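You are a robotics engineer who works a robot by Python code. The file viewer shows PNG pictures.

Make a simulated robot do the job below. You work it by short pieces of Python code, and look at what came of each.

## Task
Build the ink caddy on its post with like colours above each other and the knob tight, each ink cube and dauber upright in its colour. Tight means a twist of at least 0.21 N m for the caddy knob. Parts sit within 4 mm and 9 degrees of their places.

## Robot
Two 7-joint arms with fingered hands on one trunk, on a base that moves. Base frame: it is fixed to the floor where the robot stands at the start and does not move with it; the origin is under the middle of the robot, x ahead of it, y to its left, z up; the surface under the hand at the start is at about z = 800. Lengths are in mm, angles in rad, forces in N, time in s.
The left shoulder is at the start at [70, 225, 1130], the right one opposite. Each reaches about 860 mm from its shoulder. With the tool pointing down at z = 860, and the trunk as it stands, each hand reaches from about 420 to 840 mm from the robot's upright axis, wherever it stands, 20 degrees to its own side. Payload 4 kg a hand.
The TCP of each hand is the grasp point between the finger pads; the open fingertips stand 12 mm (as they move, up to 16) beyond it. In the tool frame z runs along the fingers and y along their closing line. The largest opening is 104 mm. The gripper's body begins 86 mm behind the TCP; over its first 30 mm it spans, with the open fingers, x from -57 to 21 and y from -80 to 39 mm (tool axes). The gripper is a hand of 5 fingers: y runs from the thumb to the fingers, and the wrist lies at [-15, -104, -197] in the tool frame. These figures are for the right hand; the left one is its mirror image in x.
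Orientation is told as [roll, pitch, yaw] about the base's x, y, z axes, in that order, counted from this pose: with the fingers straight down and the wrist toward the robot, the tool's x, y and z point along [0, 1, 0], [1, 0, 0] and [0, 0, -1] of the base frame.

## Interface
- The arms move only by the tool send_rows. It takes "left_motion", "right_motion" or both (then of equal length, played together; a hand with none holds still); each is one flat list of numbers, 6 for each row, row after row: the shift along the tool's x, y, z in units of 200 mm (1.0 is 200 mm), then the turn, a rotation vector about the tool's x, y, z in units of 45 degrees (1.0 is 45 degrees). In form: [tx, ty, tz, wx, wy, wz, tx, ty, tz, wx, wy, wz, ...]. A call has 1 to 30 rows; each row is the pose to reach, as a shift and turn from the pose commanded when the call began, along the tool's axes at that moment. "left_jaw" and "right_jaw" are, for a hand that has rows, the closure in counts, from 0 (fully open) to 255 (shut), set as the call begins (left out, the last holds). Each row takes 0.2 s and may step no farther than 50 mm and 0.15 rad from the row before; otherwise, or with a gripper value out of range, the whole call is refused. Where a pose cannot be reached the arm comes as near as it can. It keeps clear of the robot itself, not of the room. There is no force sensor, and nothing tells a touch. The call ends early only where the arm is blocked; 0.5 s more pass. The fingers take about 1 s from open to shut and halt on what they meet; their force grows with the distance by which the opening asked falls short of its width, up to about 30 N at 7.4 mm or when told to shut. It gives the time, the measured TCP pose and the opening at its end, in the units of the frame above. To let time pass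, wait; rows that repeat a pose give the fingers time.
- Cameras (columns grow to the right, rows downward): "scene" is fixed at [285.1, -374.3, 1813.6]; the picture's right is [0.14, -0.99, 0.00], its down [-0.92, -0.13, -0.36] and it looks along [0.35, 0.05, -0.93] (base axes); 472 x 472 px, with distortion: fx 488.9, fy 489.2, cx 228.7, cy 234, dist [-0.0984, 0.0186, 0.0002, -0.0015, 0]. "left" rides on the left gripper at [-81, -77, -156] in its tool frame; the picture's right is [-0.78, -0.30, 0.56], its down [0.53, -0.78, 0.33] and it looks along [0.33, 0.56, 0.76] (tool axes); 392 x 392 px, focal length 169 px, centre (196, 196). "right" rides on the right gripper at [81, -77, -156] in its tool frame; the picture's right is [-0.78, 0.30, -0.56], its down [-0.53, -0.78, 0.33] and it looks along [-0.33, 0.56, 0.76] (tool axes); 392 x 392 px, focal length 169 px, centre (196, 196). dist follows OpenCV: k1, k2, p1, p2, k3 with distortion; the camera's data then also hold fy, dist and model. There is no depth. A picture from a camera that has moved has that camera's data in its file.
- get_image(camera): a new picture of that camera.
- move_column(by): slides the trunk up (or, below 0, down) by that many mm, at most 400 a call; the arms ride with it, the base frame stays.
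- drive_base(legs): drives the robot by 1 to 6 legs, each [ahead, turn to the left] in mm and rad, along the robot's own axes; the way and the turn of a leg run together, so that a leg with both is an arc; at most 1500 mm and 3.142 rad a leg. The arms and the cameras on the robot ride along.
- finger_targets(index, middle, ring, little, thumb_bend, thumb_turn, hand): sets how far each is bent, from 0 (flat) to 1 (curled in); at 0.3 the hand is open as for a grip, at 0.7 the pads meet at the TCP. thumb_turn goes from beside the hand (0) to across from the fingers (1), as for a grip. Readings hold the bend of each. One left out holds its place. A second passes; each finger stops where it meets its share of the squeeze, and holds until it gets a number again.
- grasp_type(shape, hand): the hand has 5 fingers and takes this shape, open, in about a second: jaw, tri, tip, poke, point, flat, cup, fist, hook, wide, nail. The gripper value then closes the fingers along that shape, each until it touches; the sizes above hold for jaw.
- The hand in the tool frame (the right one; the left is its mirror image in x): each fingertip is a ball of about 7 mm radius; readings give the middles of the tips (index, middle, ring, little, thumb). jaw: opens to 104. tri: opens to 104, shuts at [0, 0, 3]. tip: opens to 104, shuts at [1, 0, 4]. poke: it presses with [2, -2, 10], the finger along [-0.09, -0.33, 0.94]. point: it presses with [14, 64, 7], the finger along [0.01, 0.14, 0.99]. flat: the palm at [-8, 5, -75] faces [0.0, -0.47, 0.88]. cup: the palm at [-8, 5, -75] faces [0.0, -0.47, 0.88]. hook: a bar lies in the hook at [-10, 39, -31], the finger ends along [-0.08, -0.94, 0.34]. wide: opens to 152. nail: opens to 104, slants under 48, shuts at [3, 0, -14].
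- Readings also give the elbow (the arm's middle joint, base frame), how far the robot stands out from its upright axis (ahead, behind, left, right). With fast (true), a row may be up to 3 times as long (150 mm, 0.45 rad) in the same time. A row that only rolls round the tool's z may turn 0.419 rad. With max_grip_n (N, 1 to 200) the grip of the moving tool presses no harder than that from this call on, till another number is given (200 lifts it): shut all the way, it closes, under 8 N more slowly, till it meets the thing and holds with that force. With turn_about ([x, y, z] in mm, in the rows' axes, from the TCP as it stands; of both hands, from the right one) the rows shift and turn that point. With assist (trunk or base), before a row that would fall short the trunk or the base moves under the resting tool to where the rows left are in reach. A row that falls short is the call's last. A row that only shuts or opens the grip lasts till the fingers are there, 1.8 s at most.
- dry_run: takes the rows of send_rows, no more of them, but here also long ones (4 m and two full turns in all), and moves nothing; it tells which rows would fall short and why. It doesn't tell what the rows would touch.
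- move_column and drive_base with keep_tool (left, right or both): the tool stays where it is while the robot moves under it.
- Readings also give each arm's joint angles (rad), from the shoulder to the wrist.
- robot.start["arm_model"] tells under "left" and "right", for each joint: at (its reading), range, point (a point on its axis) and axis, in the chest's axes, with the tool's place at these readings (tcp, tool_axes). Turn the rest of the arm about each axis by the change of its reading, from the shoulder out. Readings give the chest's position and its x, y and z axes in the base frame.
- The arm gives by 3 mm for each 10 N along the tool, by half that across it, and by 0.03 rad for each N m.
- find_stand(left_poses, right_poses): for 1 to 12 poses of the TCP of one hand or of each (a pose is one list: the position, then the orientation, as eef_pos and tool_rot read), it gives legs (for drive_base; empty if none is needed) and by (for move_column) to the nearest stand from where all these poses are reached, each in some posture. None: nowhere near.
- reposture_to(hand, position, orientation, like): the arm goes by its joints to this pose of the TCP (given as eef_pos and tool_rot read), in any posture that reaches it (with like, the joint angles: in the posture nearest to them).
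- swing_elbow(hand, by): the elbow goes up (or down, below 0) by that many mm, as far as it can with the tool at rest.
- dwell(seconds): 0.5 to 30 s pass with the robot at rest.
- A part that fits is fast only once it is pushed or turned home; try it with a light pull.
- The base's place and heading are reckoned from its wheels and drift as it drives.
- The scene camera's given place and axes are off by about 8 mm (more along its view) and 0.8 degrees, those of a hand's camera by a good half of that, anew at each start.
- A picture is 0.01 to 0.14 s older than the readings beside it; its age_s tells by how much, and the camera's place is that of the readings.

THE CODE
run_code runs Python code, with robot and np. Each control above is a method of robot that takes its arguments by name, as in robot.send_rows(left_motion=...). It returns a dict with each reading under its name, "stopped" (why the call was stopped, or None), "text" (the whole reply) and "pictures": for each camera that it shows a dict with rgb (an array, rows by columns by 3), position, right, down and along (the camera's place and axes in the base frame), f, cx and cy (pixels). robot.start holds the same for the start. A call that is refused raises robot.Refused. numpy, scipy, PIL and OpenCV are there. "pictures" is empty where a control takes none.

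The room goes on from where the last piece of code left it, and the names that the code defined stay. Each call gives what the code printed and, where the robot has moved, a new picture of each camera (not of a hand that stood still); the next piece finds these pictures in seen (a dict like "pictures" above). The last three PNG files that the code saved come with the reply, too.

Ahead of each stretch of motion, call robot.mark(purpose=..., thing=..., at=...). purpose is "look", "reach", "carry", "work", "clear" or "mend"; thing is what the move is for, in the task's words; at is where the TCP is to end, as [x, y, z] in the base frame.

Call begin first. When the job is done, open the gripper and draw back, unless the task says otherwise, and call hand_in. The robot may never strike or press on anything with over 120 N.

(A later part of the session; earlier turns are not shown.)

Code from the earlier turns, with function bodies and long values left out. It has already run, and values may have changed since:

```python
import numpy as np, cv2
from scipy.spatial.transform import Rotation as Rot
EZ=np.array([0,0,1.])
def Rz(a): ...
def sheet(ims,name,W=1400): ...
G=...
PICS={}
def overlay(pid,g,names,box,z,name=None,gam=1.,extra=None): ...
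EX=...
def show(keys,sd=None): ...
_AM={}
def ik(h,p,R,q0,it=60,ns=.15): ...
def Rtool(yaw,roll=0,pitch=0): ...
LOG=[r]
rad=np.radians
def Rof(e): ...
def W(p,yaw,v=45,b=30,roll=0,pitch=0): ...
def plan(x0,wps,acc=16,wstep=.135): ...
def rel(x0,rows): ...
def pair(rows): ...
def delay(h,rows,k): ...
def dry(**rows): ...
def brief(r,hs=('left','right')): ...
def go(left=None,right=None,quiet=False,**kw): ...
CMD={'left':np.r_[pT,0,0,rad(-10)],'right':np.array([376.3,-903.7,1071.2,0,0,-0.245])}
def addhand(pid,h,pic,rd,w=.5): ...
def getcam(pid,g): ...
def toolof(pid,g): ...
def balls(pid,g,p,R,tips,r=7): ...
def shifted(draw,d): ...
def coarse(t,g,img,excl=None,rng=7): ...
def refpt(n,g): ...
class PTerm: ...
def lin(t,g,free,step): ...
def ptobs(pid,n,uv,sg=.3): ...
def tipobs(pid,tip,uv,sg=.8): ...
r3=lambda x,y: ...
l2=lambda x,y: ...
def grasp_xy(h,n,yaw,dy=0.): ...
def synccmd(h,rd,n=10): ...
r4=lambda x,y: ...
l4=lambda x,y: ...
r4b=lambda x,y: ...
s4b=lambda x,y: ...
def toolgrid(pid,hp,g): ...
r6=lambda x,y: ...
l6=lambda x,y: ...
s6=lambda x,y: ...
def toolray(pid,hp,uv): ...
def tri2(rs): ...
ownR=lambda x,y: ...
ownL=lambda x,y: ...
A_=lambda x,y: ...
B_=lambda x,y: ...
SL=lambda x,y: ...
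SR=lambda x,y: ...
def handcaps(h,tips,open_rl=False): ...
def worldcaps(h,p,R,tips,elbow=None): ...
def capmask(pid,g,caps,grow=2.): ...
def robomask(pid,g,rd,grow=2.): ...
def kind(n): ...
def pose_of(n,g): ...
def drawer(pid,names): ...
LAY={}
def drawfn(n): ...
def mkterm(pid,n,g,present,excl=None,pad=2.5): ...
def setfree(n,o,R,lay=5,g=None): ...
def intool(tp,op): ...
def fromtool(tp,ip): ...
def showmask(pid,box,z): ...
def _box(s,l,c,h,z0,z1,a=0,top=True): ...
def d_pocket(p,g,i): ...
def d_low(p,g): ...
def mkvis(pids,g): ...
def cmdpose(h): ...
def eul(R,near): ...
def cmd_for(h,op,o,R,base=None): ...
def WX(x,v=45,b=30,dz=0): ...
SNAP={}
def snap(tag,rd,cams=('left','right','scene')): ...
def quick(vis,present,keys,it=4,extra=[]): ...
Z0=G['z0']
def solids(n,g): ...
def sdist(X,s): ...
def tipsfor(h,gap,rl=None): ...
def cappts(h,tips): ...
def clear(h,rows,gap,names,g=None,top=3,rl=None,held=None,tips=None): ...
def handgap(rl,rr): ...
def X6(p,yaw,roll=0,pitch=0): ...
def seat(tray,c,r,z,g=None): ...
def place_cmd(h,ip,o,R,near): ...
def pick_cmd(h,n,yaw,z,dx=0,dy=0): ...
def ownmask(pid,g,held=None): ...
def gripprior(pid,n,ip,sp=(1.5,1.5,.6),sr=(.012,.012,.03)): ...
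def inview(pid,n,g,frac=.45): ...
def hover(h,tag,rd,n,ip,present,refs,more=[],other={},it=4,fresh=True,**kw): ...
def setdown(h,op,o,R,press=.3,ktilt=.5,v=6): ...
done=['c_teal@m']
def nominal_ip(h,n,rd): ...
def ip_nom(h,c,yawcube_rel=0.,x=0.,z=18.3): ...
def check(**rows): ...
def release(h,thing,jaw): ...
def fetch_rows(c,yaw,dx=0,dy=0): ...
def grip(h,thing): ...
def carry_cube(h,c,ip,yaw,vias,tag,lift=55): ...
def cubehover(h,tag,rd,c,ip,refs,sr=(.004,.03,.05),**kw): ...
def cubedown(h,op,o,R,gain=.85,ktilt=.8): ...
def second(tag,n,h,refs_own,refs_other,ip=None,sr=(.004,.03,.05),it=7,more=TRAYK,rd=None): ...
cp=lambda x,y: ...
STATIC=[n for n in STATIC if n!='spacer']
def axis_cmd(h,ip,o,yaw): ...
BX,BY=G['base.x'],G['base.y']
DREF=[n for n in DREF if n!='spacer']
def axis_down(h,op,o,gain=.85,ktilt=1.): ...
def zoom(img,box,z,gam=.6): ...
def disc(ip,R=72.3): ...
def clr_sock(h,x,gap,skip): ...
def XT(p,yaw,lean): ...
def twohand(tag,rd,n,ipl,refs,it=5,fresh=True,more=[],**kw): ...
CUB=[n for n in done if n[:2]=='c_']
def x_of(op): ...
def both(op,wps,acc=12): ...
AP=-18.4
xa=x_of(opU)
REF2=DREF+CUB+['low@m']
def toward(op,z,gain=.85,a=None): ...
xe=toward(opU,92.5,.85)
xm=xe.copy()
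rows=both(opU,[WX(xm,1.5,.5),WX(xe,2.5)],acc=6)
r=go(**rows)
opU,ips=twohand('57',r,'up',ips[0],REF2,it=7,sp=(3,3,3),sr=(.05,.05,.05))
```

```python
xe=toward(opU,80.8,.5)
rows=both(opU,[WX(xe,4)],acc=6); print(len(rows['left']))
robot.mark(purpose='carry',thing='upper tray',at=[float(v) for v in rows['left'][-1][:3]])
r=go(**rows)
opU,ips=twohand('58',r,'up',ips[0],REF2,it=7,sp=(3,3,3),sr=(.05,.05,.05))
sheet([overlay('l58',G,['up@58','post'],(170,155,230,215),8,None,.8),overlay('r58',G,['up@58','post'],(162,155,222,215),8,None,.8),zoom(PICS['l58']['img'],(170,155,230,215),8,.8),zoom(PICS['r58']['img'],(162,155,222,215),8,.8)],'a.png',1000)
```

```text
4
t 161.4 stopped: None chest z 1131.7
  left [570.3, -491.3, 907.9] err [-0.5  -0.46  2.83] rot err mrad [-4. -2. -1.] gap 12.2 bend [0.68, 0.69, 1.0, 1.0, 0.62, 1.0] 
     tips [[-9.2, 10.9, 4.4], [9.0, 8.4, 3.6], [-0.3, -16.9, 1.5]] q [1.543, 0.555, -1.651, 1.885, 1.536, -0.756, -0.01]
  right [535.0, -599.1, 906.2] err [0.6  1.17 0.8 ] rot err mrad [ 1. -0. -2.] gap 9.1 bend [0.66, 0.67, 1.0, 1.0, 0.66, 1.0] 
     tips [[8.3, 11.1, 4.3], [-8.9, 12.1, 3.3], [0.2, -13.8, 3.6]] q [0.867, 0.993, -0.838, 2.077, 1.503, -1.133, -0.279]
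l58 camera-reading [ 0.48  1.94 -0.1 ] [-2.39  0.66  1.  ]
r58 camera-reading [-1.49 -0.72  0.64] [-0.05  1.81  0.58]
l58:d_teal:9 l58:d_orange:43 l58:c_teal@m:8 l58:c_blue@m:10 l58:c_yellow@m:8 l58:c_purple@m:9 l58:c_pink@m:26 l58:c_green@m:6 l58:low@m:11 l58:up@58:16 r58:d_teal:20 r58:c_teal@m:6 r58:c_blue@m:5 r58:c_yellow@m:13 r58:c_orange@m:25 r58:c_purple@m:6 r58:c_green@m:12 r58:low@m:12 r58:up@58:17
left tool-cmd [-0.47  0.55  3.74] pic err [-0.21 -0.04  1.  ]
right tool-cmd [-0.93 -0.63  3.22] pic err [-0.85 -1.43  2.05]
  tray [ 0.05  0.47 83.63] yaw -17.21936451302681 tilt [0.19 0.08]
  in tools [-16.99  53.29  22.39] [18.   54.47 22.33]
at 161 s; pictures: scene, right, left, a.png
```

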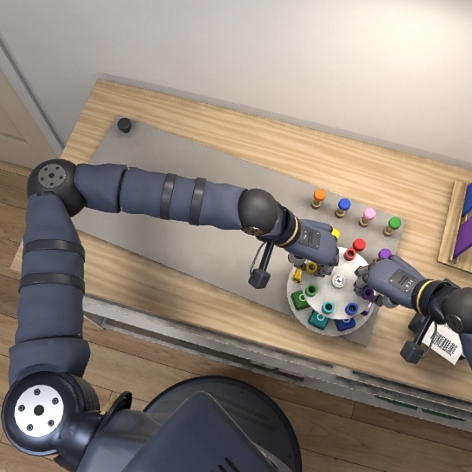

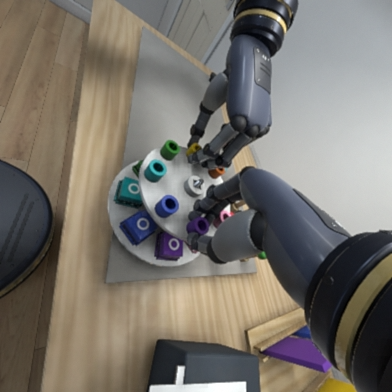

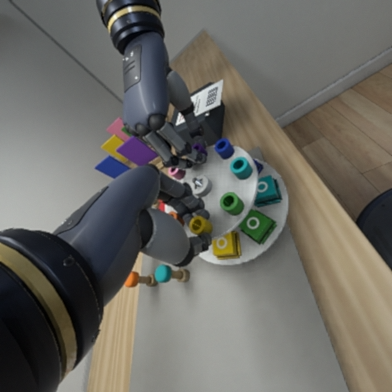

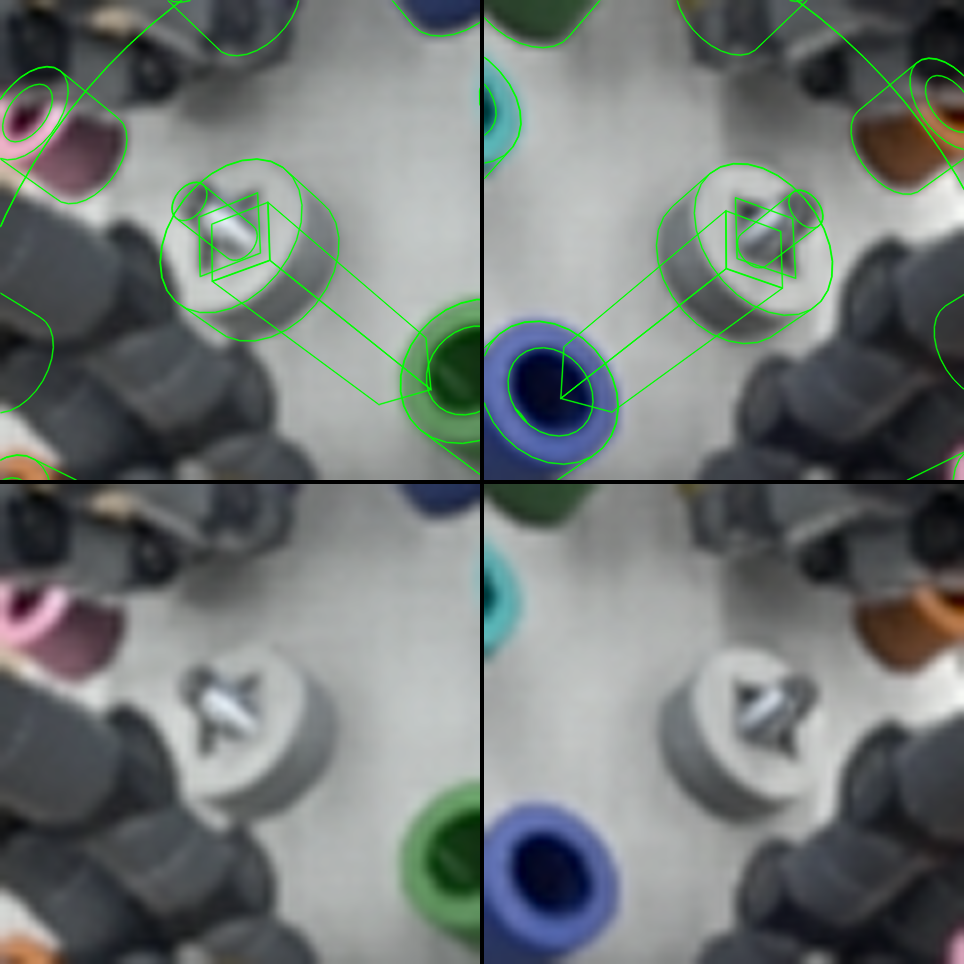

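```python
setfree('up@m',np.array([BX,BY,Z0+82.8]),Rz(G['up@58.a']),lay=5); print(LAY)
done.append('up@m')
KN=np.array([G['knob.x'],G['knob.y'],Z0])
xl0=CMD['left'].copy(); xr0=CMD['right'].copy()
rl=plan(xl0,[WX(xl0,14,14,dz=36),W(KN+[-25,-35,95],10,45,45),W(KN+[0,0,56],10,25)],acc=14)
rr=plan(xr0,[WX(xr0,14,14,dz=36),W([500,-690,Z0+140],54,25)],acc=14)
print(len(rl),len(rr)); print(dry(left=rl,right=rr)[:100])
print(clear('left',rl[2:],32,STATIC+done),clear('right',rr[2:],32,STATIC+done))
print(robot.dry_run(left_motion=rel(CMD['left'],[rl[-1],X6(KN+[0,0,22],10),X6([BX,BY,Z0+145],30),X6([BX,BY,Z0+122],30),X6([BX,BY,Z0+122],-60),X6([BX,BY,Z0+122],-170)]))['text'][:300])
robot.mark(purpose='clear',thing='upper tray',at=[float(v) for v in xl0[:3]+[0,0,36]])
r=go(left=xl0[None],right=xr0[None],left_jaw=176,right_jaw=176,quiet=True)
print(r['left_finger_gap'],r['right_finger_gap'])
robot.mark(purpose='reach',thing='caddy knob',at=[float(v) for v in KN+[0,0,22]])
r=go(left=rl,right=rr)
snap('59',r)
```

```text
{'low@6': 5, 'c_teal@6': 6, 'low@7': 5, 'low@8': 5, 'low@9': 0.5, 'low@m': 0.5, 'c_red@m': 2, 'c_orange@m': 2, 'c_yellow@m': 2, 'c_green@m': 2, 'c_teal@m': 2, 'c_blue@m': 2, 'c_purple@m': 2, 'c_pink@m': 2, 'c_teal@10': 6, 'c_teal@11': 6, 'c_blue@16': 6, 'c_blue@17': 6, 'c_yellow@18': 6, 'c_yellow@19': 6, 'c_orange@21': 6, 'c_orange@22': 6, 'c_orange@23': 6, 'c_orange@24': 6, 'c_red@26': 6, 'c_red@27': 6, 'c_purple@29': 6, 'c_purple@30': 6, 'c_purple@31': 6, 'c_pink@34': 6, 'c_pink@35': 6, 'c_pink@36': 6, 'c_green@38': 6, 'c_green@39': 6, 'c_green@40': 6, 'spacer@41': 6, 'spacer@42': 6, 'spacer@43': 6, 'spacer@44': 6, 'spacer@m': 3, 'up@49': 6, 'up@49b': 6, 'up@50': 6, 'up@51': 6, 'up@54': 6, 'up@55': 6, 'up@56': 6, 'up@57': 6, 'up@58': 6, 'up@m': 5}
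19 8
every row is in reach
left fingertips at the last pose, as now bent (base frame): [[892.0, -43.0, 86
up@m/i3:17.7 knob/t3:21.4 post/i2:35.1 up@m/i3:19.3 post/i2:30.4 spacer@m/i3:45.7
every row is in reach
left fingertips at the last pose, as now bent (base frame): [[541.0, -538.0, 926.0], [545.0, -556.0, 927.0], [561.0, -569.0, 995.0], [564.0, -581.0, 1001.0], [569.0, -542.0, 928.0]]
33.6 34.3
t 167.7 stopped: None chest z 1131.9
  left [880.1, -38.9, 864.8] err [-0.69 -2.63  1.36] rot err mrad [-3.  0. -1.] gap 30.2 bend [0.57, 0.58, 0.95, 0.96, 0.58, 1.0] 
     tips [[-9.1, 22.8, 3.4], [9.5, 23.3, 3.8], [-0.2, -23.2, 3.1]] q [1.529, 1.045, -1.731, 1.276, 1.127, -0.894, 0.862]
  right [500.7, -689.1, 946.0] err [ 0.7   0.9  -1.44] rot err mrad [-3.  2. -5.] gap 32.4 bend [0.58, 0.58, 0.95, 0.96, 0.58, 1.0] 
     tips [[9.0, 22.7, 3.9], [-8.6, 23.6, 2.2], [0.2, -24.0, 2.4]] q [0.904, 1.216, -0.747, 2.042, 1.744, -1.253, -0.473]
l59 camera-reading [ 1.75  0.62 -0.38] [-1.16  0.51  2.64]
r59 camera-reading [-0.31 -0.7  -0.69] [2.02 0.93 1.23]
at 168 s; pictures: scene, right, left
```

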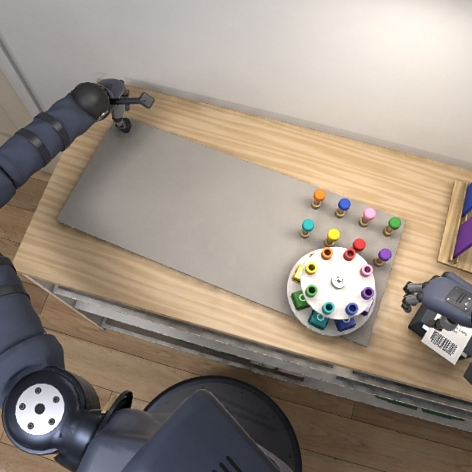

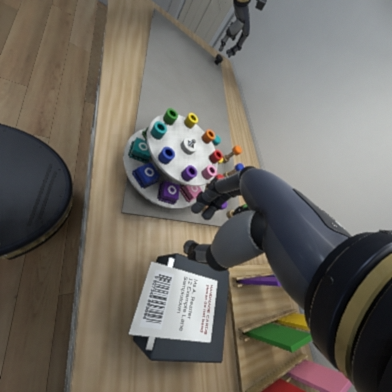

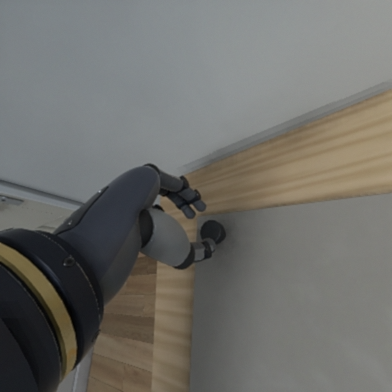

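```python
r59=r
for p in ('l59','r59'): EX[p]=ownmask(p,G)
K=['up@m.'+k for k in ('x','y','z','a','tx','ty')]
sd=quick({'r59':['up@m','low@m','c_teal@m','c_blue@m','c_purple@m','d_orange'],'s59':['up@m','low@m','c_teal@m','c_blue@m','c_green@m']+DREF},STATIC+done,K+[k for k in SNAP['59']['ks'] if k[1]=='r'],it=5)
show(K,sd); print(pose_of('up@m',G)[0]-[BX,BY,Z0])
print(G['knob.x'],G['knob.y'])
sheet([overlay('l59',G,['knob'],(185,200,245,260),8,None,.5),zoom(PICS['l59']['img'],(185,200,245,260),8,.45),overlay('s59',G,['knob'],(104,105,144,145),12,None,.5),overlay('r59',G,['up@m','post'],(135,100,235,200),5,None,.8),overlay('s59',G,['up@m','post'],(285,235,385,335),5,None,.8)],'a.png',1500)
```

```text
r59:up@m:13 r59:low@m:10 r59:c_teal@m:7 r59:c_blue@m:6 r59:c_purple@m:8 r59:d_orange:11 s59:up@m:15 s59:low@m:14 s59:c_teal@m:10 s59:c_blue@m:13 s59:c_green@m:15 s59:d_green:11 s59:d_purple:12 s59:d_pink:11 s59:d_red:10 s59:d_yellow:12 s59:d_blue:13 s59:d_teal:10 s59:d_orange:14
up@m.x 552.30±0.03, up@m.y -544.95±0.02, up@m.z 891.02±0.08, up@m.a -16.62±0.02, up@m.tx 0.29±0.05, up@m.ty 0.02±0.04
[-0.13  0.56 83.59]
880.7869130974494 -36.27271619170919
at 168 s; pictures: a.png
```

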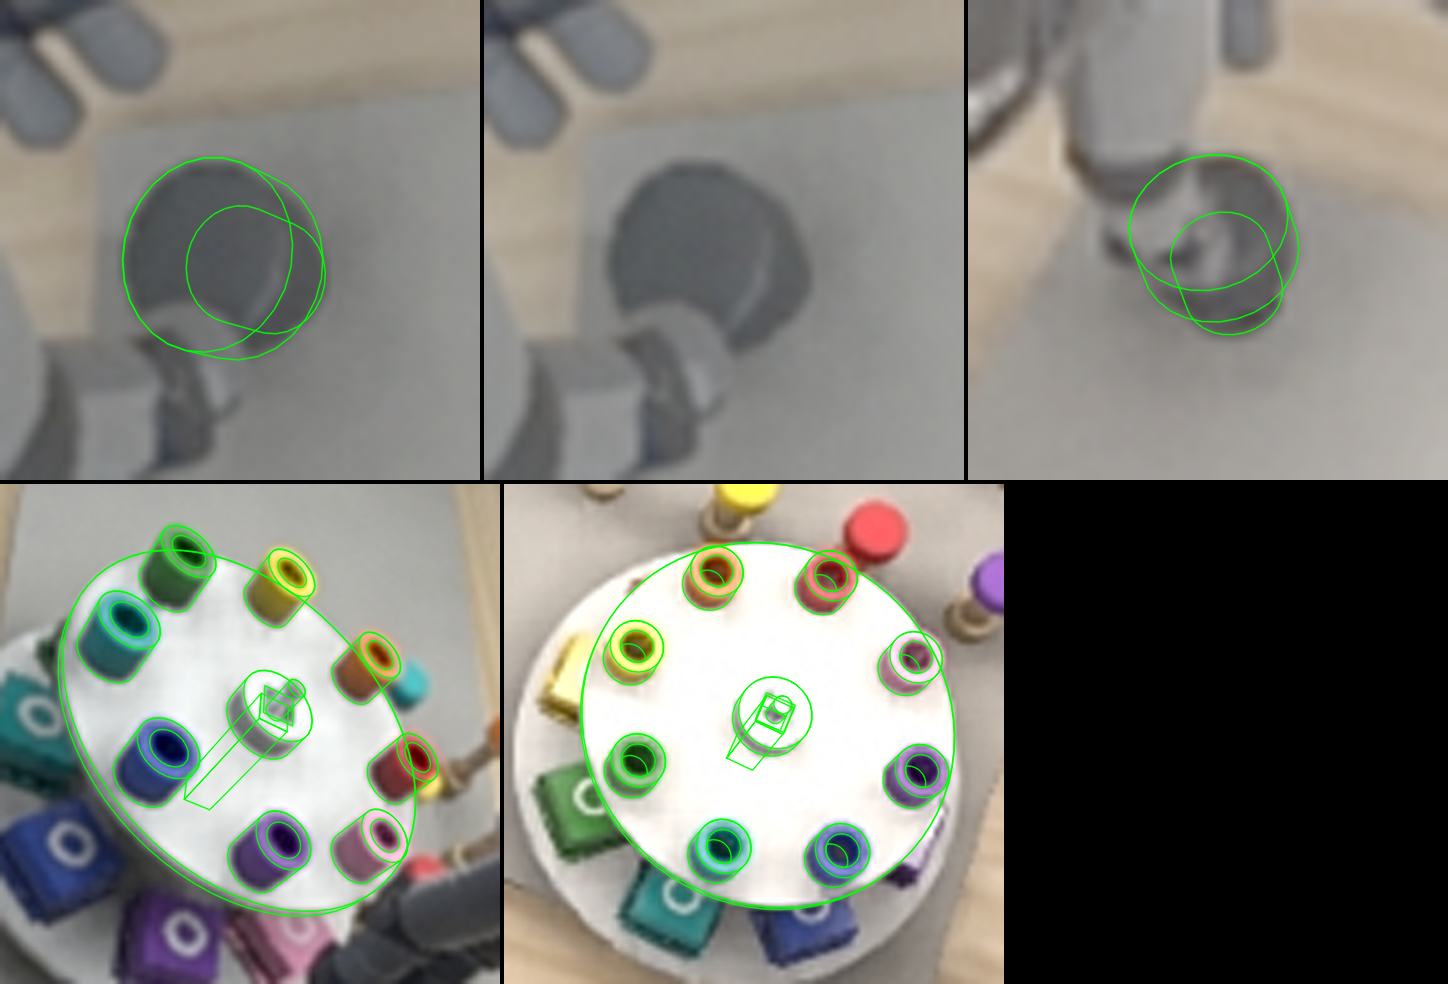

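```python
sd=quick({'l59':['knob']},['knob'],['knob.x','knob.y'],it=5); show(['knob.x','knob.y'],sd)
tp=toolof('l59',G); off=tp[0]-CMD['left'][:3]; print('tool-cmd',off)
KN=np.array([G['knob.x'],G['knob.y'],Z0]); tgt=KN+[0,0,21.8]-Rtool(rad(10))@[0,.3,0]-off*[.8,.8,.9]
rows=plan(CMD['left'],[W(tgt+[0,0,24],10,10,5),W(tgt,10,10)],acc=10); print(len(rows),tgt)
robot.mark(purpose='reach',thing='caddy knob',at=[float(v) for v in tgt])
r=go(left=rows,left_jaw=140)
snap('60',r,('left',)); EX['l60']=ownmask('l60',G)
sd=quick({'l60':['knob']},['knob'],['knob.x','knob.y'],it=5); show(['knob.x','knob.y'],sd)
tp=toolof('l60',G); print('knob in tool',intool(tp,pose_of('knob',G))[0])
sheet([overlay('l60',G,['knob'],(165,180,245,290),7,None,.5)],'a.png',1500)
```

```text
l59:knob:3
knob.x 880.57±0.10, knob.y -36.01±0.10
tool-cmd [ 0.27 -2.31  1.21]
5 [880.06 -34.22 828.15]
t 169.1 stopped: None chest z 1131.9
  left [878.8, -35.7, 827.6] err [-1.26 -1.48 -0.55] rot err mrad [-3.  2.  0.] gap 43.1 bend [0.52, 0.52, 0.95, 0.96, 0.53, 1.0] 
     tips [[-8.7, 29.9, 4.5], [9.0, 31.2, 4.1], [-0.1, -30.9, 3.2]] q [1.454, 1.031, -1.735, 1.246, 1.093, -0.822, 0.895]
l60 camera-reading [ 1.19 -0.03  0.59] [-0.61 -2.23  0.34]
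l60:knob:5
knob.x 880.89±0.11, knob.y -35.98±0.12
knob in tool [-0.48  1.52 20.44]
at 169 s; pictures: scene, left, a.png
```

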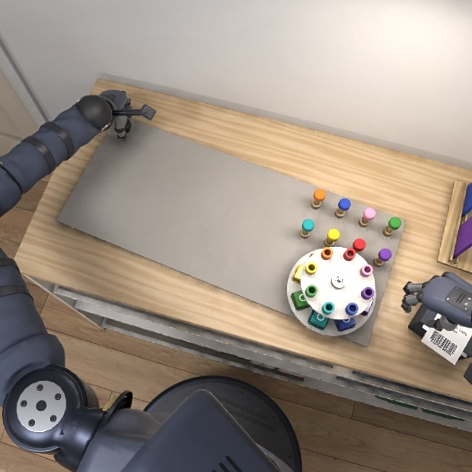

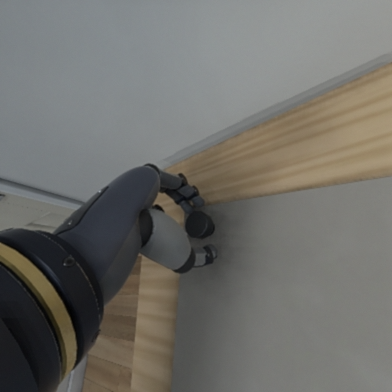

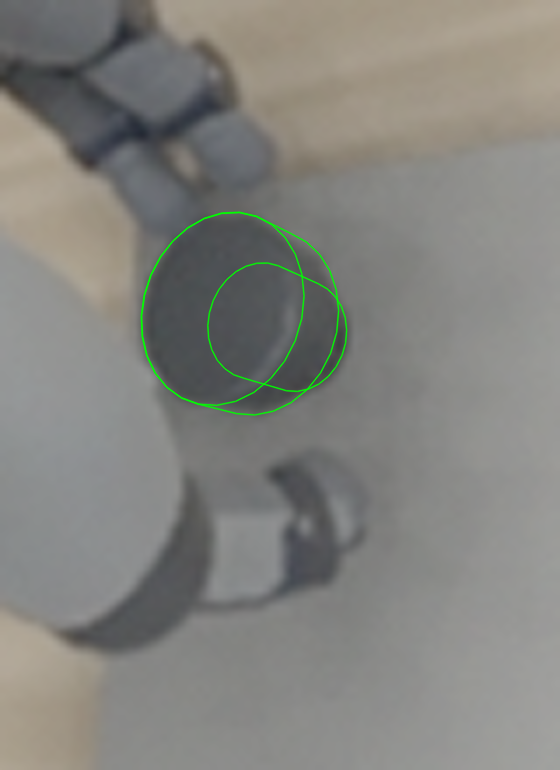

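```python
x=CMD['left'].copy(); x[:3]+=Rof(x[3:])@[-.4,1.0,-1.4]
r=go(left=np.repeat(x[None],5,0),left_jaw=255,max_grip_n=14)
snap('61',r,('left',)); EX['l61']=ownmask('l61',G)
sd=quick({'l61':['knob']},['knob'],['knob.x','knob.y'],it=5); show(['knob.x','knob.y'],sd)
tp=toolof('l61',G); ipK=intool(tp,pose_of('knob',G)); print('knob in tool',ipK[0])
sheet([overlay('l61',G,['knob'],(165,180,245,290),7,None,.5)],'a.png',1500)
```

```text
t 170.5 stopped: None chest z 1131.9
  left [879.3, -34.8, 828.7] err [-1.82 -0.36 -0.85] rot err mrad [-3.  0.  0.] gap 24.1 bend [0.61, 0.62, 0.97, 0.99, 0.59, 1.0] 
     tips [[-10.3, 17.9, 4.4], [8.9, 18.1, 4.5], [0.1, -22.5, 2.8]] q [1.456, 1.028, -1.735, 1.241, 1.096, -0.824, 0.89]
l61 camera-reading [ 2.41 -0.53 -0.65] [-0.68 -0.92  1.23]
l61:knob:4
knob.x 880.68±0.13, knob.y -35.33±0.11
knob in tool [-0.23  0.13 20.94]
at 170 s; pictures: scene, left, a.png
```

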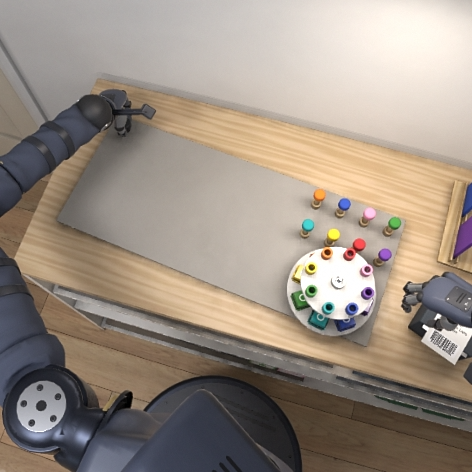

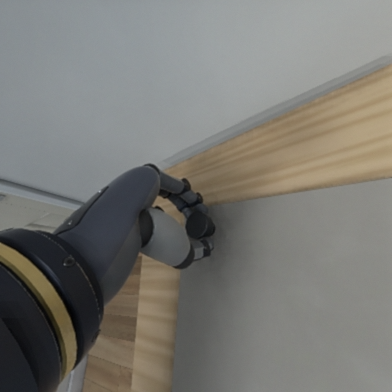

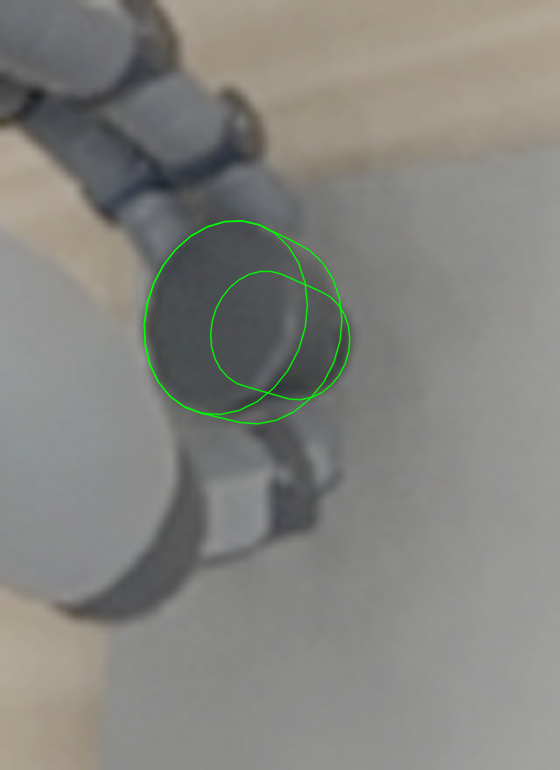

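```python
STATIC.remove('knob')
YK=30
def knob_cmd(ip,z,yaw,xy=None):
    "command that puts the knob upright with its bottom at height z on the post's axis"
    ax=ip[1][:,2]; R0=Rtool(rad(yaw)); v=R0@ax; c=np.cross(v,EZ); R=Rot.from_rotvec(c).as_matrix()@R0
    return np.r_[np.r_[SX if xy is None else xy,Z0+z]-R@ip[0],eul(R,rad(yaw))]
SX=np.array([BX-.1,BY+.2])
xe=knob_cmd(ipK,117,YK); x0=CMD['left']
rows=plan(x0,[WX(x0+[-8,-12,50,0,0,0],25,40),W([640,-410,Z0+152],26,48,60),WX(xe,30,10,dz=10),WX(xe,10)],acc=14)
kp=ipK[0]+np.array([[10*np.cos(a),10*np.sin(a),0] for a in np.linspace(0,6.28,12)])
print(len(rows),clear('left',rows,24,STATIC+done,held=kp),handgap(rows,CMD['right']),dry(left=rows)[:30])
robot.mark(purpose='carry',thing='caddy knob',at=[float(v) for v in xe[:3]-[0,0,8]])
r=go(left=rows)
REF3=['up@m','low@m']+CUB+DREF
op,ipK=hover('left','62',r,'knob',ipK,STATIC+done,REF3,other={'r':['held','up@m','low@m','c_teal@m','c_blue@m','c_purple@m']},it=6,sp=(1.5,1.5,1.5),sr=(.05,.05,.01))
print(op[0]-[BX,BY,Z0])
sheet([overlay('l62',G,['up@m','post','knob@62'],(165,190,255,290),7,None,.6),overlay('r62',G,['up@m','post','knob@62'],(160,100,230,170),10,None,.6)],'a.png',1500)
```

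```text
19 post/held:8.7 up@m/held:17.4 spacer@m/held:34.3 (39, 18, 'cam', 'palm') every row is in reach
left fin
t 174.7 stopped: None chest z 1130.3
  left [551.8, -544.8, 944.1] err [-0.27  0.32 -1.28] rot err mrad [-1.  5. -1.] gap 22.2 bend [0.61, 0.62, 1.0, 1.0, 0.6, 1.0] 
     tips [[-8.8, 18.1, 4.2], [8.6, 18.1, 3.9], [0.1, -22.5, 2.8]] q [1.761, -0.155, -1.707, 1.553, 1.344, -1.901, 2.41]
l62 camera-reading [2.72 0.05 0.46] [-0.66 -1.41 -2.15]
r62 camera-reading [-0.3  -0.66 -0.78] [ 2.1   0.85 -0.48]
l62:up@m:14 l62:low@m:12 l62:c_teal@m:7 l62:c_blue@m:7 l62:c_yellow@m:9 l62:c_orange@m:12 l62:c_red@m:11 l62:c_purple@m:6 l62:c_pink@m:11 l62:d_green:8 l62:d_purple:7 l62:d_pink:8 l62:d_red:13 l62:d_yellow:9 l62:d_blue:10 l62:d_teal:8 l62:d_orange:9 l62:knob@62:12 r62:knob@62:10 r62:up@m:10 r62:low@m:9 r62:c_teal@m:7 r62:c_blue@m:6 r62:c_purple@m:7
left tool-cmd [ 0.16 -1.44 -0.36] pic err [-0.81 -1.83  0.68] [-0.1 -0.9  0.5]
  held in tool [ 0.02  0.79 21.51] turned in grip (deg) [ 2.86 -0.33 -0.26] tilt [-1.93  2.47]
[  0.46  -0.77 116.07]
at 175 s; pictures: scene, left, a.png
```

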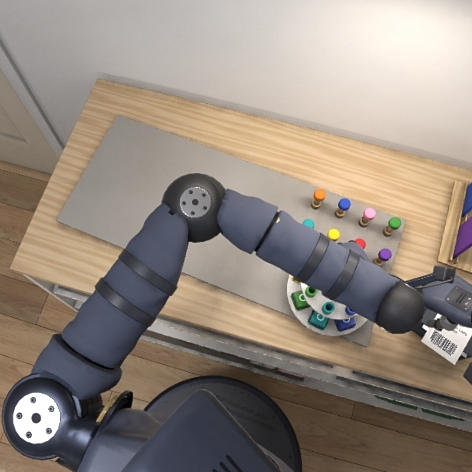

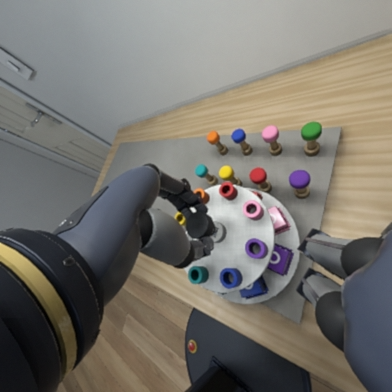

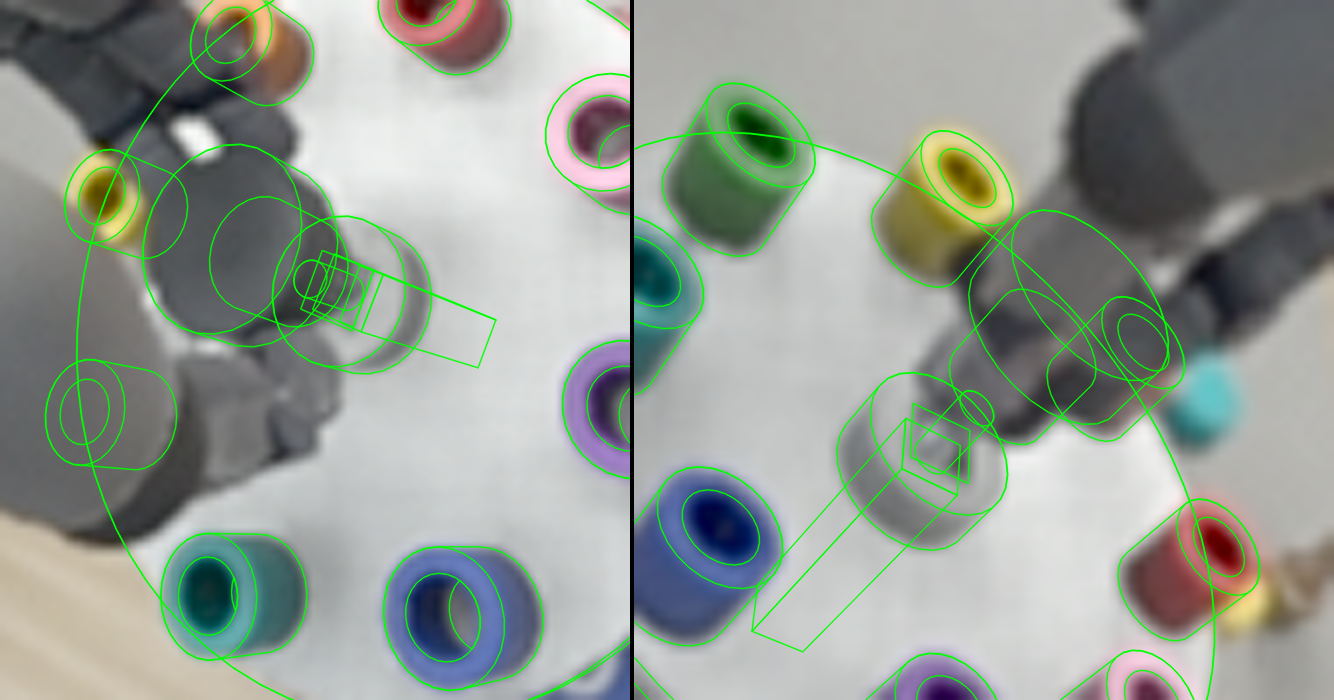

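```python
Rh=Rot.from_rotvec(np.array([G['knob@62.tx'],G['knob@62.ty'],0])*.5).as_matrix()
Rz_=Rot.from_rotvec(-np.array([G['knob@62.tx'],G['knob@62.ty'],0])).as_matrix()@op[1]
tgt=np.r_[op[0][:2]+.9*(SX-op[0][:2]),Z0+106.5]
xe=cmd_for('left',op,tgt,Rh@Rz_)
rows=plan(CMD['left'],[WX(xe,2,1,dz=7),WX(xe,3)],acc=6); print(len(rows),xe-CMD['left'])
robot.mark(purpose='carry',thing='caddy knob',at=[float(v) for v in xe[:3]])
r=go(left=rows)
ROTH={'r':['held','up@m','low@m','c_teal@m','c_blue@m','c_purple@m']}
op,ipK2=hover('left','63',r,'knob',ipK,STATIC+done,REF3,other=ROTH,it=6,sp=(1.5,1.5,1.5),sr=(.03,.03,.01))
print(op[0]-[BX,BY,Z0])
sheet([overlay('l63',G,['knob@63'],(165,190,255,290),7,None,.5),zoom(PICS['r63']['img'],(160,100,230,170),10,.5)],'a.png',1500)
```

```text
8 [-0.97  0.51 -9.58  0.   -0.03 -0.  ]
t 176.8 stopped: None chest z 1130.3
  left [551.0, -544.5, 933.9] err [-0.1   0.11 -1.9 ] rot err mrad [ 5.  1. -2.] gap 22.1 bend [0.6, 0.61, 1.0, 1.0, 0.6, 1.0] 
     tips [[-9.2, 18.5, 5.1], [8.6, 18.1, 3.9], [-0.1, -21.1, 2.7]] q [1.747, -0.175, -1.733, 1.553, 1.326, -1.908, 2.428]
l63 camera-reading [ 1.78  0.66 -0.7 ] [-2.82 -1.32 -0.33]
r63 camera-reading [-0.28 -0.64 -0.63] [ 2.23  1.37 -0.51]
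l63:up@m:13 l63:low@m:11 l63:c_teal@m:6 l63:c_blue@m:6 l63:c_yellow@m:11 l63:c_orange@m:11 l63:c_red@m:10 l63:c_purple@m:6 l63:c_pink@m:9 l63:d_green:7 l63:d_purple:7 l63:d_pink:9 l63:d_red:11 l63:d_yellow:9 l63:d_blue:9 l63:d_teal:7 l63:d_orange:9 l63:knob@63:13 r63:knob@63:12 r63:up@m:10 r63:low@m:9 r63:c_teal@m:6 r63:c_blue@m:5 r63:c_purple@m:7
left tool-cmd [-0.45 -0.87 -1.63] pic err [-1.18 -1.42  0.55] [-2.14 -0.76 -0.12]
  held in tool [-0.42  0.99 20.81] turned in grip (deg) [ 0.66 -0.01  0.3 ] tilt [-1.1   1.78]
[ -0.27   0.44 105.96]
at 177 s; pictures: scene, left, a.png
```

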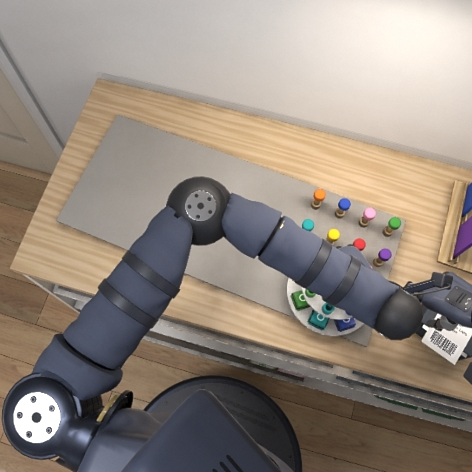

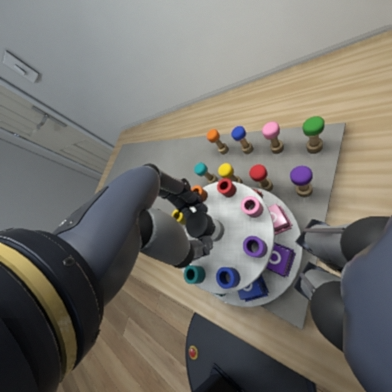

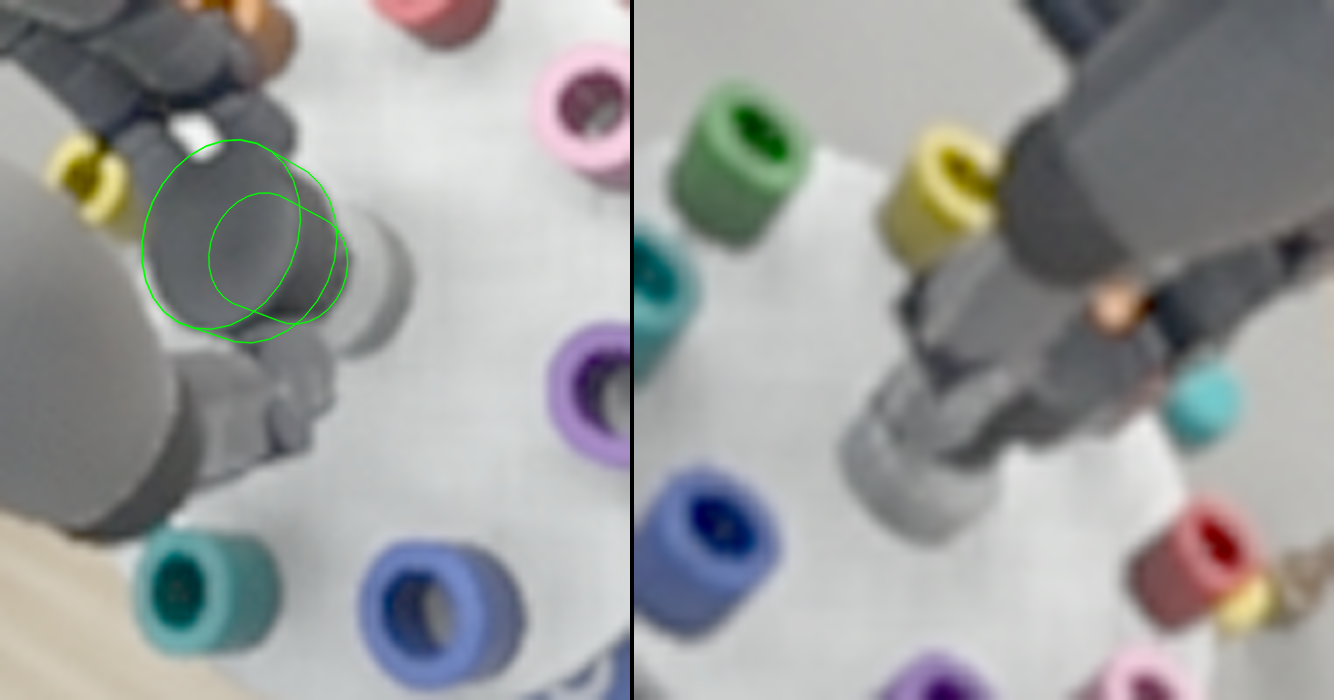

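```python
xe=CMD['left']+[0,0,-4.5,0,0,0]
r=go(left=plan(CMD['left'],[WX(xe,2.2)],acc=6))
op,ipK2=hover('left','64',r,'knob',ipK2,STATIC+done,REF3,other=ROTH,it=6,sp=(1.5,1.5,1.5),sr=(.03,.03,.01))
print(op[0]-[BX,BY,Z0]); print(r["left joints allow a turn about the tool's z of"])
sheet([overlay('l64',G,['knob@64'],(165,190,255,290),7,None,.5),zoom(PICS['r64']['img'],(160,100,230,170),10,.5)],'a.png',1500)
```

```text
t 177.7 stopped: None chest z 1130.4
  left [551.9, -545.3, 933.2] err [ 0.8  -0.69  1.9 ] rot err mrad [-0.  0. -2.] gap 22.2 bend [0.6, 0.61, 1.0, 1.0, 0.6, 1.0] 
     tips [[-9.2, 18.5, 5.1], [8.6, 18.1, 3.9], [0.2, -20.2, 3.6]] q [1.745, -0.175, -1.735, 1.553, 1.323, -1.908, 2.429]
l64 camera-reading [ 0.9   1.51 -0.58] [ 1.26 -1.04  0.29]
r64 camera-reading [-0.2  -0.68 -0.68] [ 2.04  0.87 -0.6 ]
l64:up@m:14 l64:low@m:11 l64:c_teal@m:7 l64:c_blue@m:7 l64:c_yellow@m:13 l64:c_orange@m:11 l64:c_red@m:10 l64:c_purple@m:6 l64:c_pink@m:10 l64:d_green:8 l64:d_purple:8 l64:d_pink:10 l64:d_red:11 l64:d_yellow:9 l64:d_blue:10 l64:d_teal:8 l64:d_orange:10 l64:knob@64:17 r64:knob@64:9 r64:up@m:10 r64:low@m:9 r64:c_teal@m:6 r64:c_blue@m:6 r64:c_purple@m:7
left tool-cmd [-0.54 -0.84  2.18] pic err [-1.76 -0.86  0.61] [-1.45 -0.55  0.06]
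  held in tool [-0.12  2.09 20.82] turned in grip (deg) [-1.19  0.55  0.51] tilt [-0.07  0.86]
[  0.49   1.26 105.29]
[4.538, -0.873]
at 178 s; pictures: scene, a.png
```

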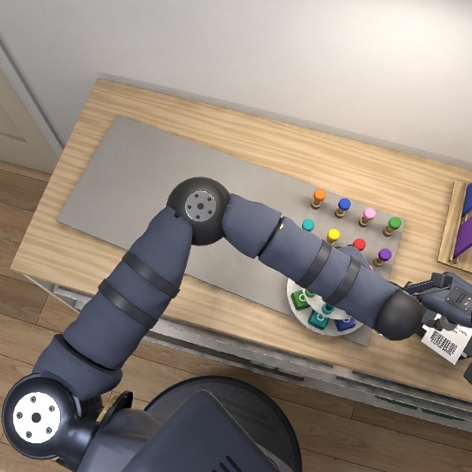

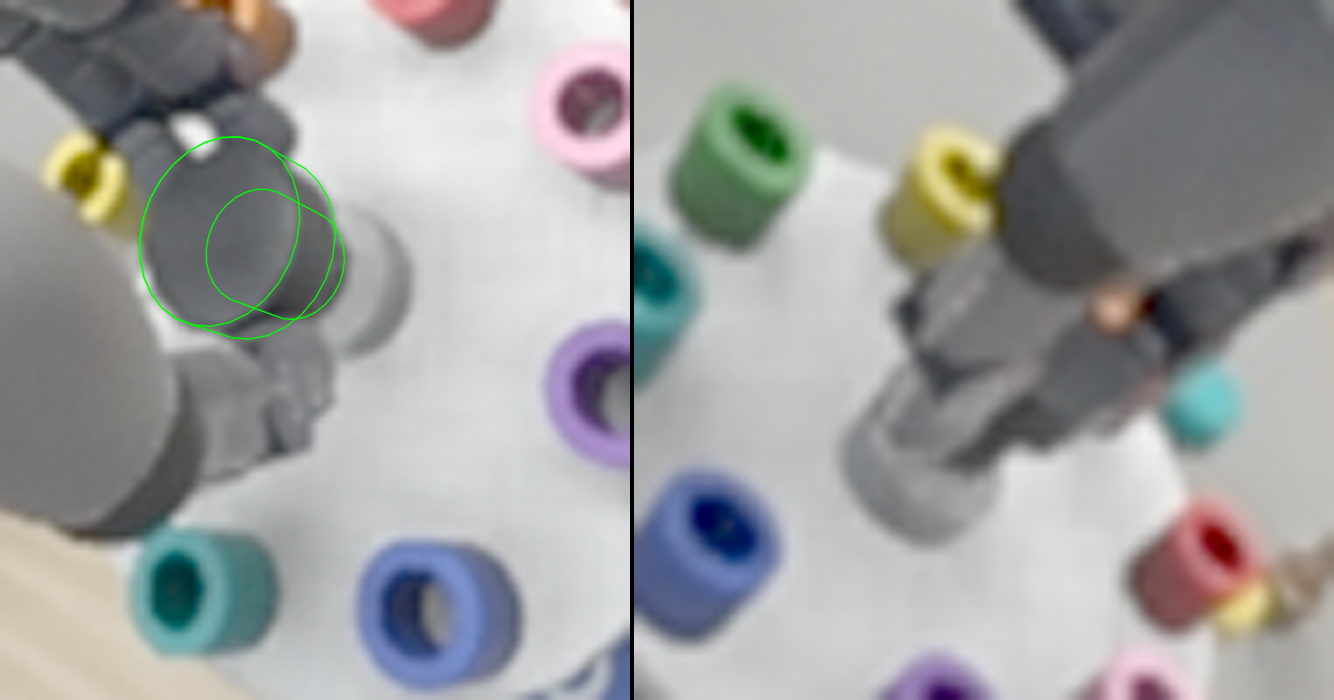

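```python
def spin(x0,A,dyaw,step=.148,dz=0.,acc=.06,shift=(0,0)):
    "rows that turn the command x0 about the upright through A"
    T=abs(rad(dyaw)); u=np.linspace(0,T,600); v=np.minimum(step,np.sqrt(2*acc*np.minimum(u,T-u))+1e-3)
    t=np.r_[0,np.cumsum(np.diff(u)/((v[1:]+v[:-1])/2))]; N=int(np.ceil(t[-1])); out=[]
    for a in np.interp(np.linspace(0,t[-1],N+1)[1:],t,u):
        s=a/T; a*=np.sign(dyaw); Q=Rz(a); p=np.r_[A,0]+Q@(x0[:3]-np.r_[A,0])+s*np.r_[shift,dz]
        out.append(np.r_[p,eul(Q@Rof(x0[3:]),x0[5]+a)])
    return np.array(out)
x0=CMD['left'].copy(); A0=(x0[:3]+Rof(x0[3:])@[-.4,.9,0])[:2]; print(A0,np.degrees(x0[3:]))
for dy in (-200,-215,-230):
    rows=spin(x0,A0,dy,shift=np.array([552.3,-545.2])-A0); print(dy,len(rows),dry(left=rows)[:400].split('\n')[0])
rows=spin(x0,A0,-205,shift=np.array([552.3,-545.2])-A0)
print(clear('left',rows,24,STATIC+done),handgap(rows,CMD['right']))
rd=LOG[-1]; ch=np.array(rd['chest position']); CA=np.array(rd['chest axes']).T; q=np.array(rd['left_joint angles'])
for x in rows[::3]:
    q,e,m,el=ik('left',CA.T@(x[:3]-ch),CA.T@Rof(x[3:]),q,it=30,ns=.03); print(round(np.degrees(x[5])),q.round(2),round(e,1),round(m,2),(CA@el+ch).round())
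print(_AM['left']['rg'].T)
```

```text
[ 552.08 -544.5 ] [ 0.02 -1.58 30.  ]
-200 26 left hand would fall short: row 23, 24, 25, 26 (row 23: the arm would meet the robot's body; short by 0.0 mm and 2.182 rad; another posture of the arm reaches the last pose; with assist the robot looks for a place from which the rows are in reach)
-215 28 left hand would fall short: row 23, 24, 25, 26, 27, 28 (row 23: the arm would meet the robot's body; short by 1.0 mm and 2.199 rad; another posture of the arm reaches the last pose; with assist the robot looks for a place from which the rows are in reach)
-230 30 left hand would fall short: row 23, 24, 25, 26, 27, 28, 29, 30 (row 23: the arm would meet the robot's body; short by 1.0 mm and 2.234 rad; another posture of the arm reaches the last pose; with assist the robot looks for a place from which the rows are in reach)
post/t3:11.6 up@m/t3:14.2 spacer@m/t3:30.9 (23, 0, 'cam', 'palm')
28 [ 1.87 -0.2  -1.86  1.57  1.45 -1.76  2.44] 0.0 0.2 [ 529. -299. 1220.]
7 [ 1.86 -0.08 -1.83  1.75  1.26 -1.63  2.19] 0.0 0.32 [ 545. -265. 1220.]
-18 [ 1.78  0.08 -1.77  1.9   1.04 -1.47  1.82] 0.0 0.48 [ 567. -215. 1194.]
-43 [ 1.66  0.24 -1.67  1.96  0.96 -1.26  1.34] 0.0 0.55 [ 580. -164. 1157.]
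-68 [ 1.56  0.34 -1.57  1.91  1.12 -1.04  0.74] 0.0 0.6 [ 581. -131. 1126.]
-93 [ 1.46  0.36 -1.46  1.77  1.47 -0.99  0.03] 0.0 0.74 [ 580. -126. 1099.]
-118 [ 1.37  0.27 -1.32  1.57  1.74 -1.2  -0.6 ] 0.0 0.67 [ 576. -152. 1070.]
-143 [ 1.36  0.14 -1.27  1.32  1.9  -1.47 -1.1 ] 0.0 0.54 [ 571. -196. 1068.]
-168 [ 1.43 -0.01 -1.34  1.07  2.01 -1.71 -1.53] 0.0 0.29 [ 563. -246. 1088.]
[[-1.15 -0.4  -2.57  0.03 -2.86 -2.01 -3.  ]
 [ 2.97  2.57  2.57  2.51  2.86  2.01  3.  ]]
at 178 s; pictures: scene
```

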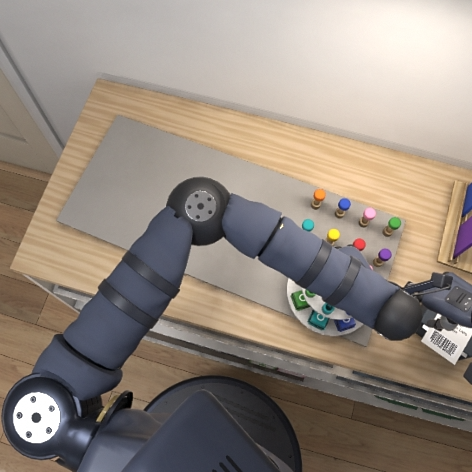

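```python
rows=spin(x0,A0,-170,shift=np.array([552.3,-545.2])-A0,dz=.3); print(len(rows),dry(left=rows)[:100].split('\n')[0])
robot.mark(purpose='work',thing='caddy knob',at=[float(v) for v in rows[-1][:3]])
r=go(left=rows)
MV=['up@m.x','up@m.y','up@m.a']
op,ipK2=hover('left','65',r,'knob',ipK2,STATIC+done,REF3,other=ROTH,it=6,sp=(1.5,1.5,1.5),sr=(.03,.03,.01),more=MV)
print(op[0]-[BX,BY,Z0])
sheet([overlay('l65',G,['knob@65'],(165,190,255,290),7,None,.5),overlay('r65',G,['knob@65','up@m'],(140,100,230,190),8,None,.5)],'a.png',1500)
```

```text
23 every row is in reach
t 182.7 stopped: None chest z 1130.4
  left [551.9, -543.9, 931.8] err [-1.35  1.03  0.2 ] rot err mrad [ 2. -7. -7.] gap 23.1 bend [0.6, 0.62, 1.0, 1.0, 0.59, 1.0] 
     tips [[-9.2, 18.5, 5.1], [8.6, 18.1, 3.9], [0.2, -20.2, 3.6]] q [1.496, 0.185, -1.473, 1.358, 2.077, -1.3, -1.103]
l65 camera-reading [ 1.09 -0.73  1.29] [0.   0.44 1.56]
r65 camera-reading [-1.81  0.54  0.42] [0.53 2.12 1.43]
l65:up@m:14 l65:low@m:11 l65:c_teal@m:5 l65:c_blue@m:10 l65:c_yellow@m:7 l65:c_orange@m:9 l65:c_red@m:11 l65:c_purple@m:9 l65:c_green@m:5 l65:d_green:7 l65:d_purple:6 l65:d_pink:8 l65:d_red:8 l65:d_yellow:7 l65:d_blue:8 l65:d_teal:7 l65:knob@65:11 r65:knob@65:6 r65:up@m:9 r65:low@m:8 r65:c_teal@m:6 r65:c_blue@m:6 r65:c_purple@m:7
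left tool-cmd [ 0.54 -0.4   1.82] pic err [ 1.37 -1.06  0.98] [3.1  3.35 3.7 ]
up@m.x 552.52±0.03, up@m.y -545.31±0.04, up@m.a -16.64±0.02
  held in tool [-0.5   0.67 21.08] turned in grip (deg) [ 4.88 -0.65  0.23] tilt [ 3.62 -3.81]
[ -0.09  -0.29 104.95]
at 183 s; pictures: scene, left, a.png
```

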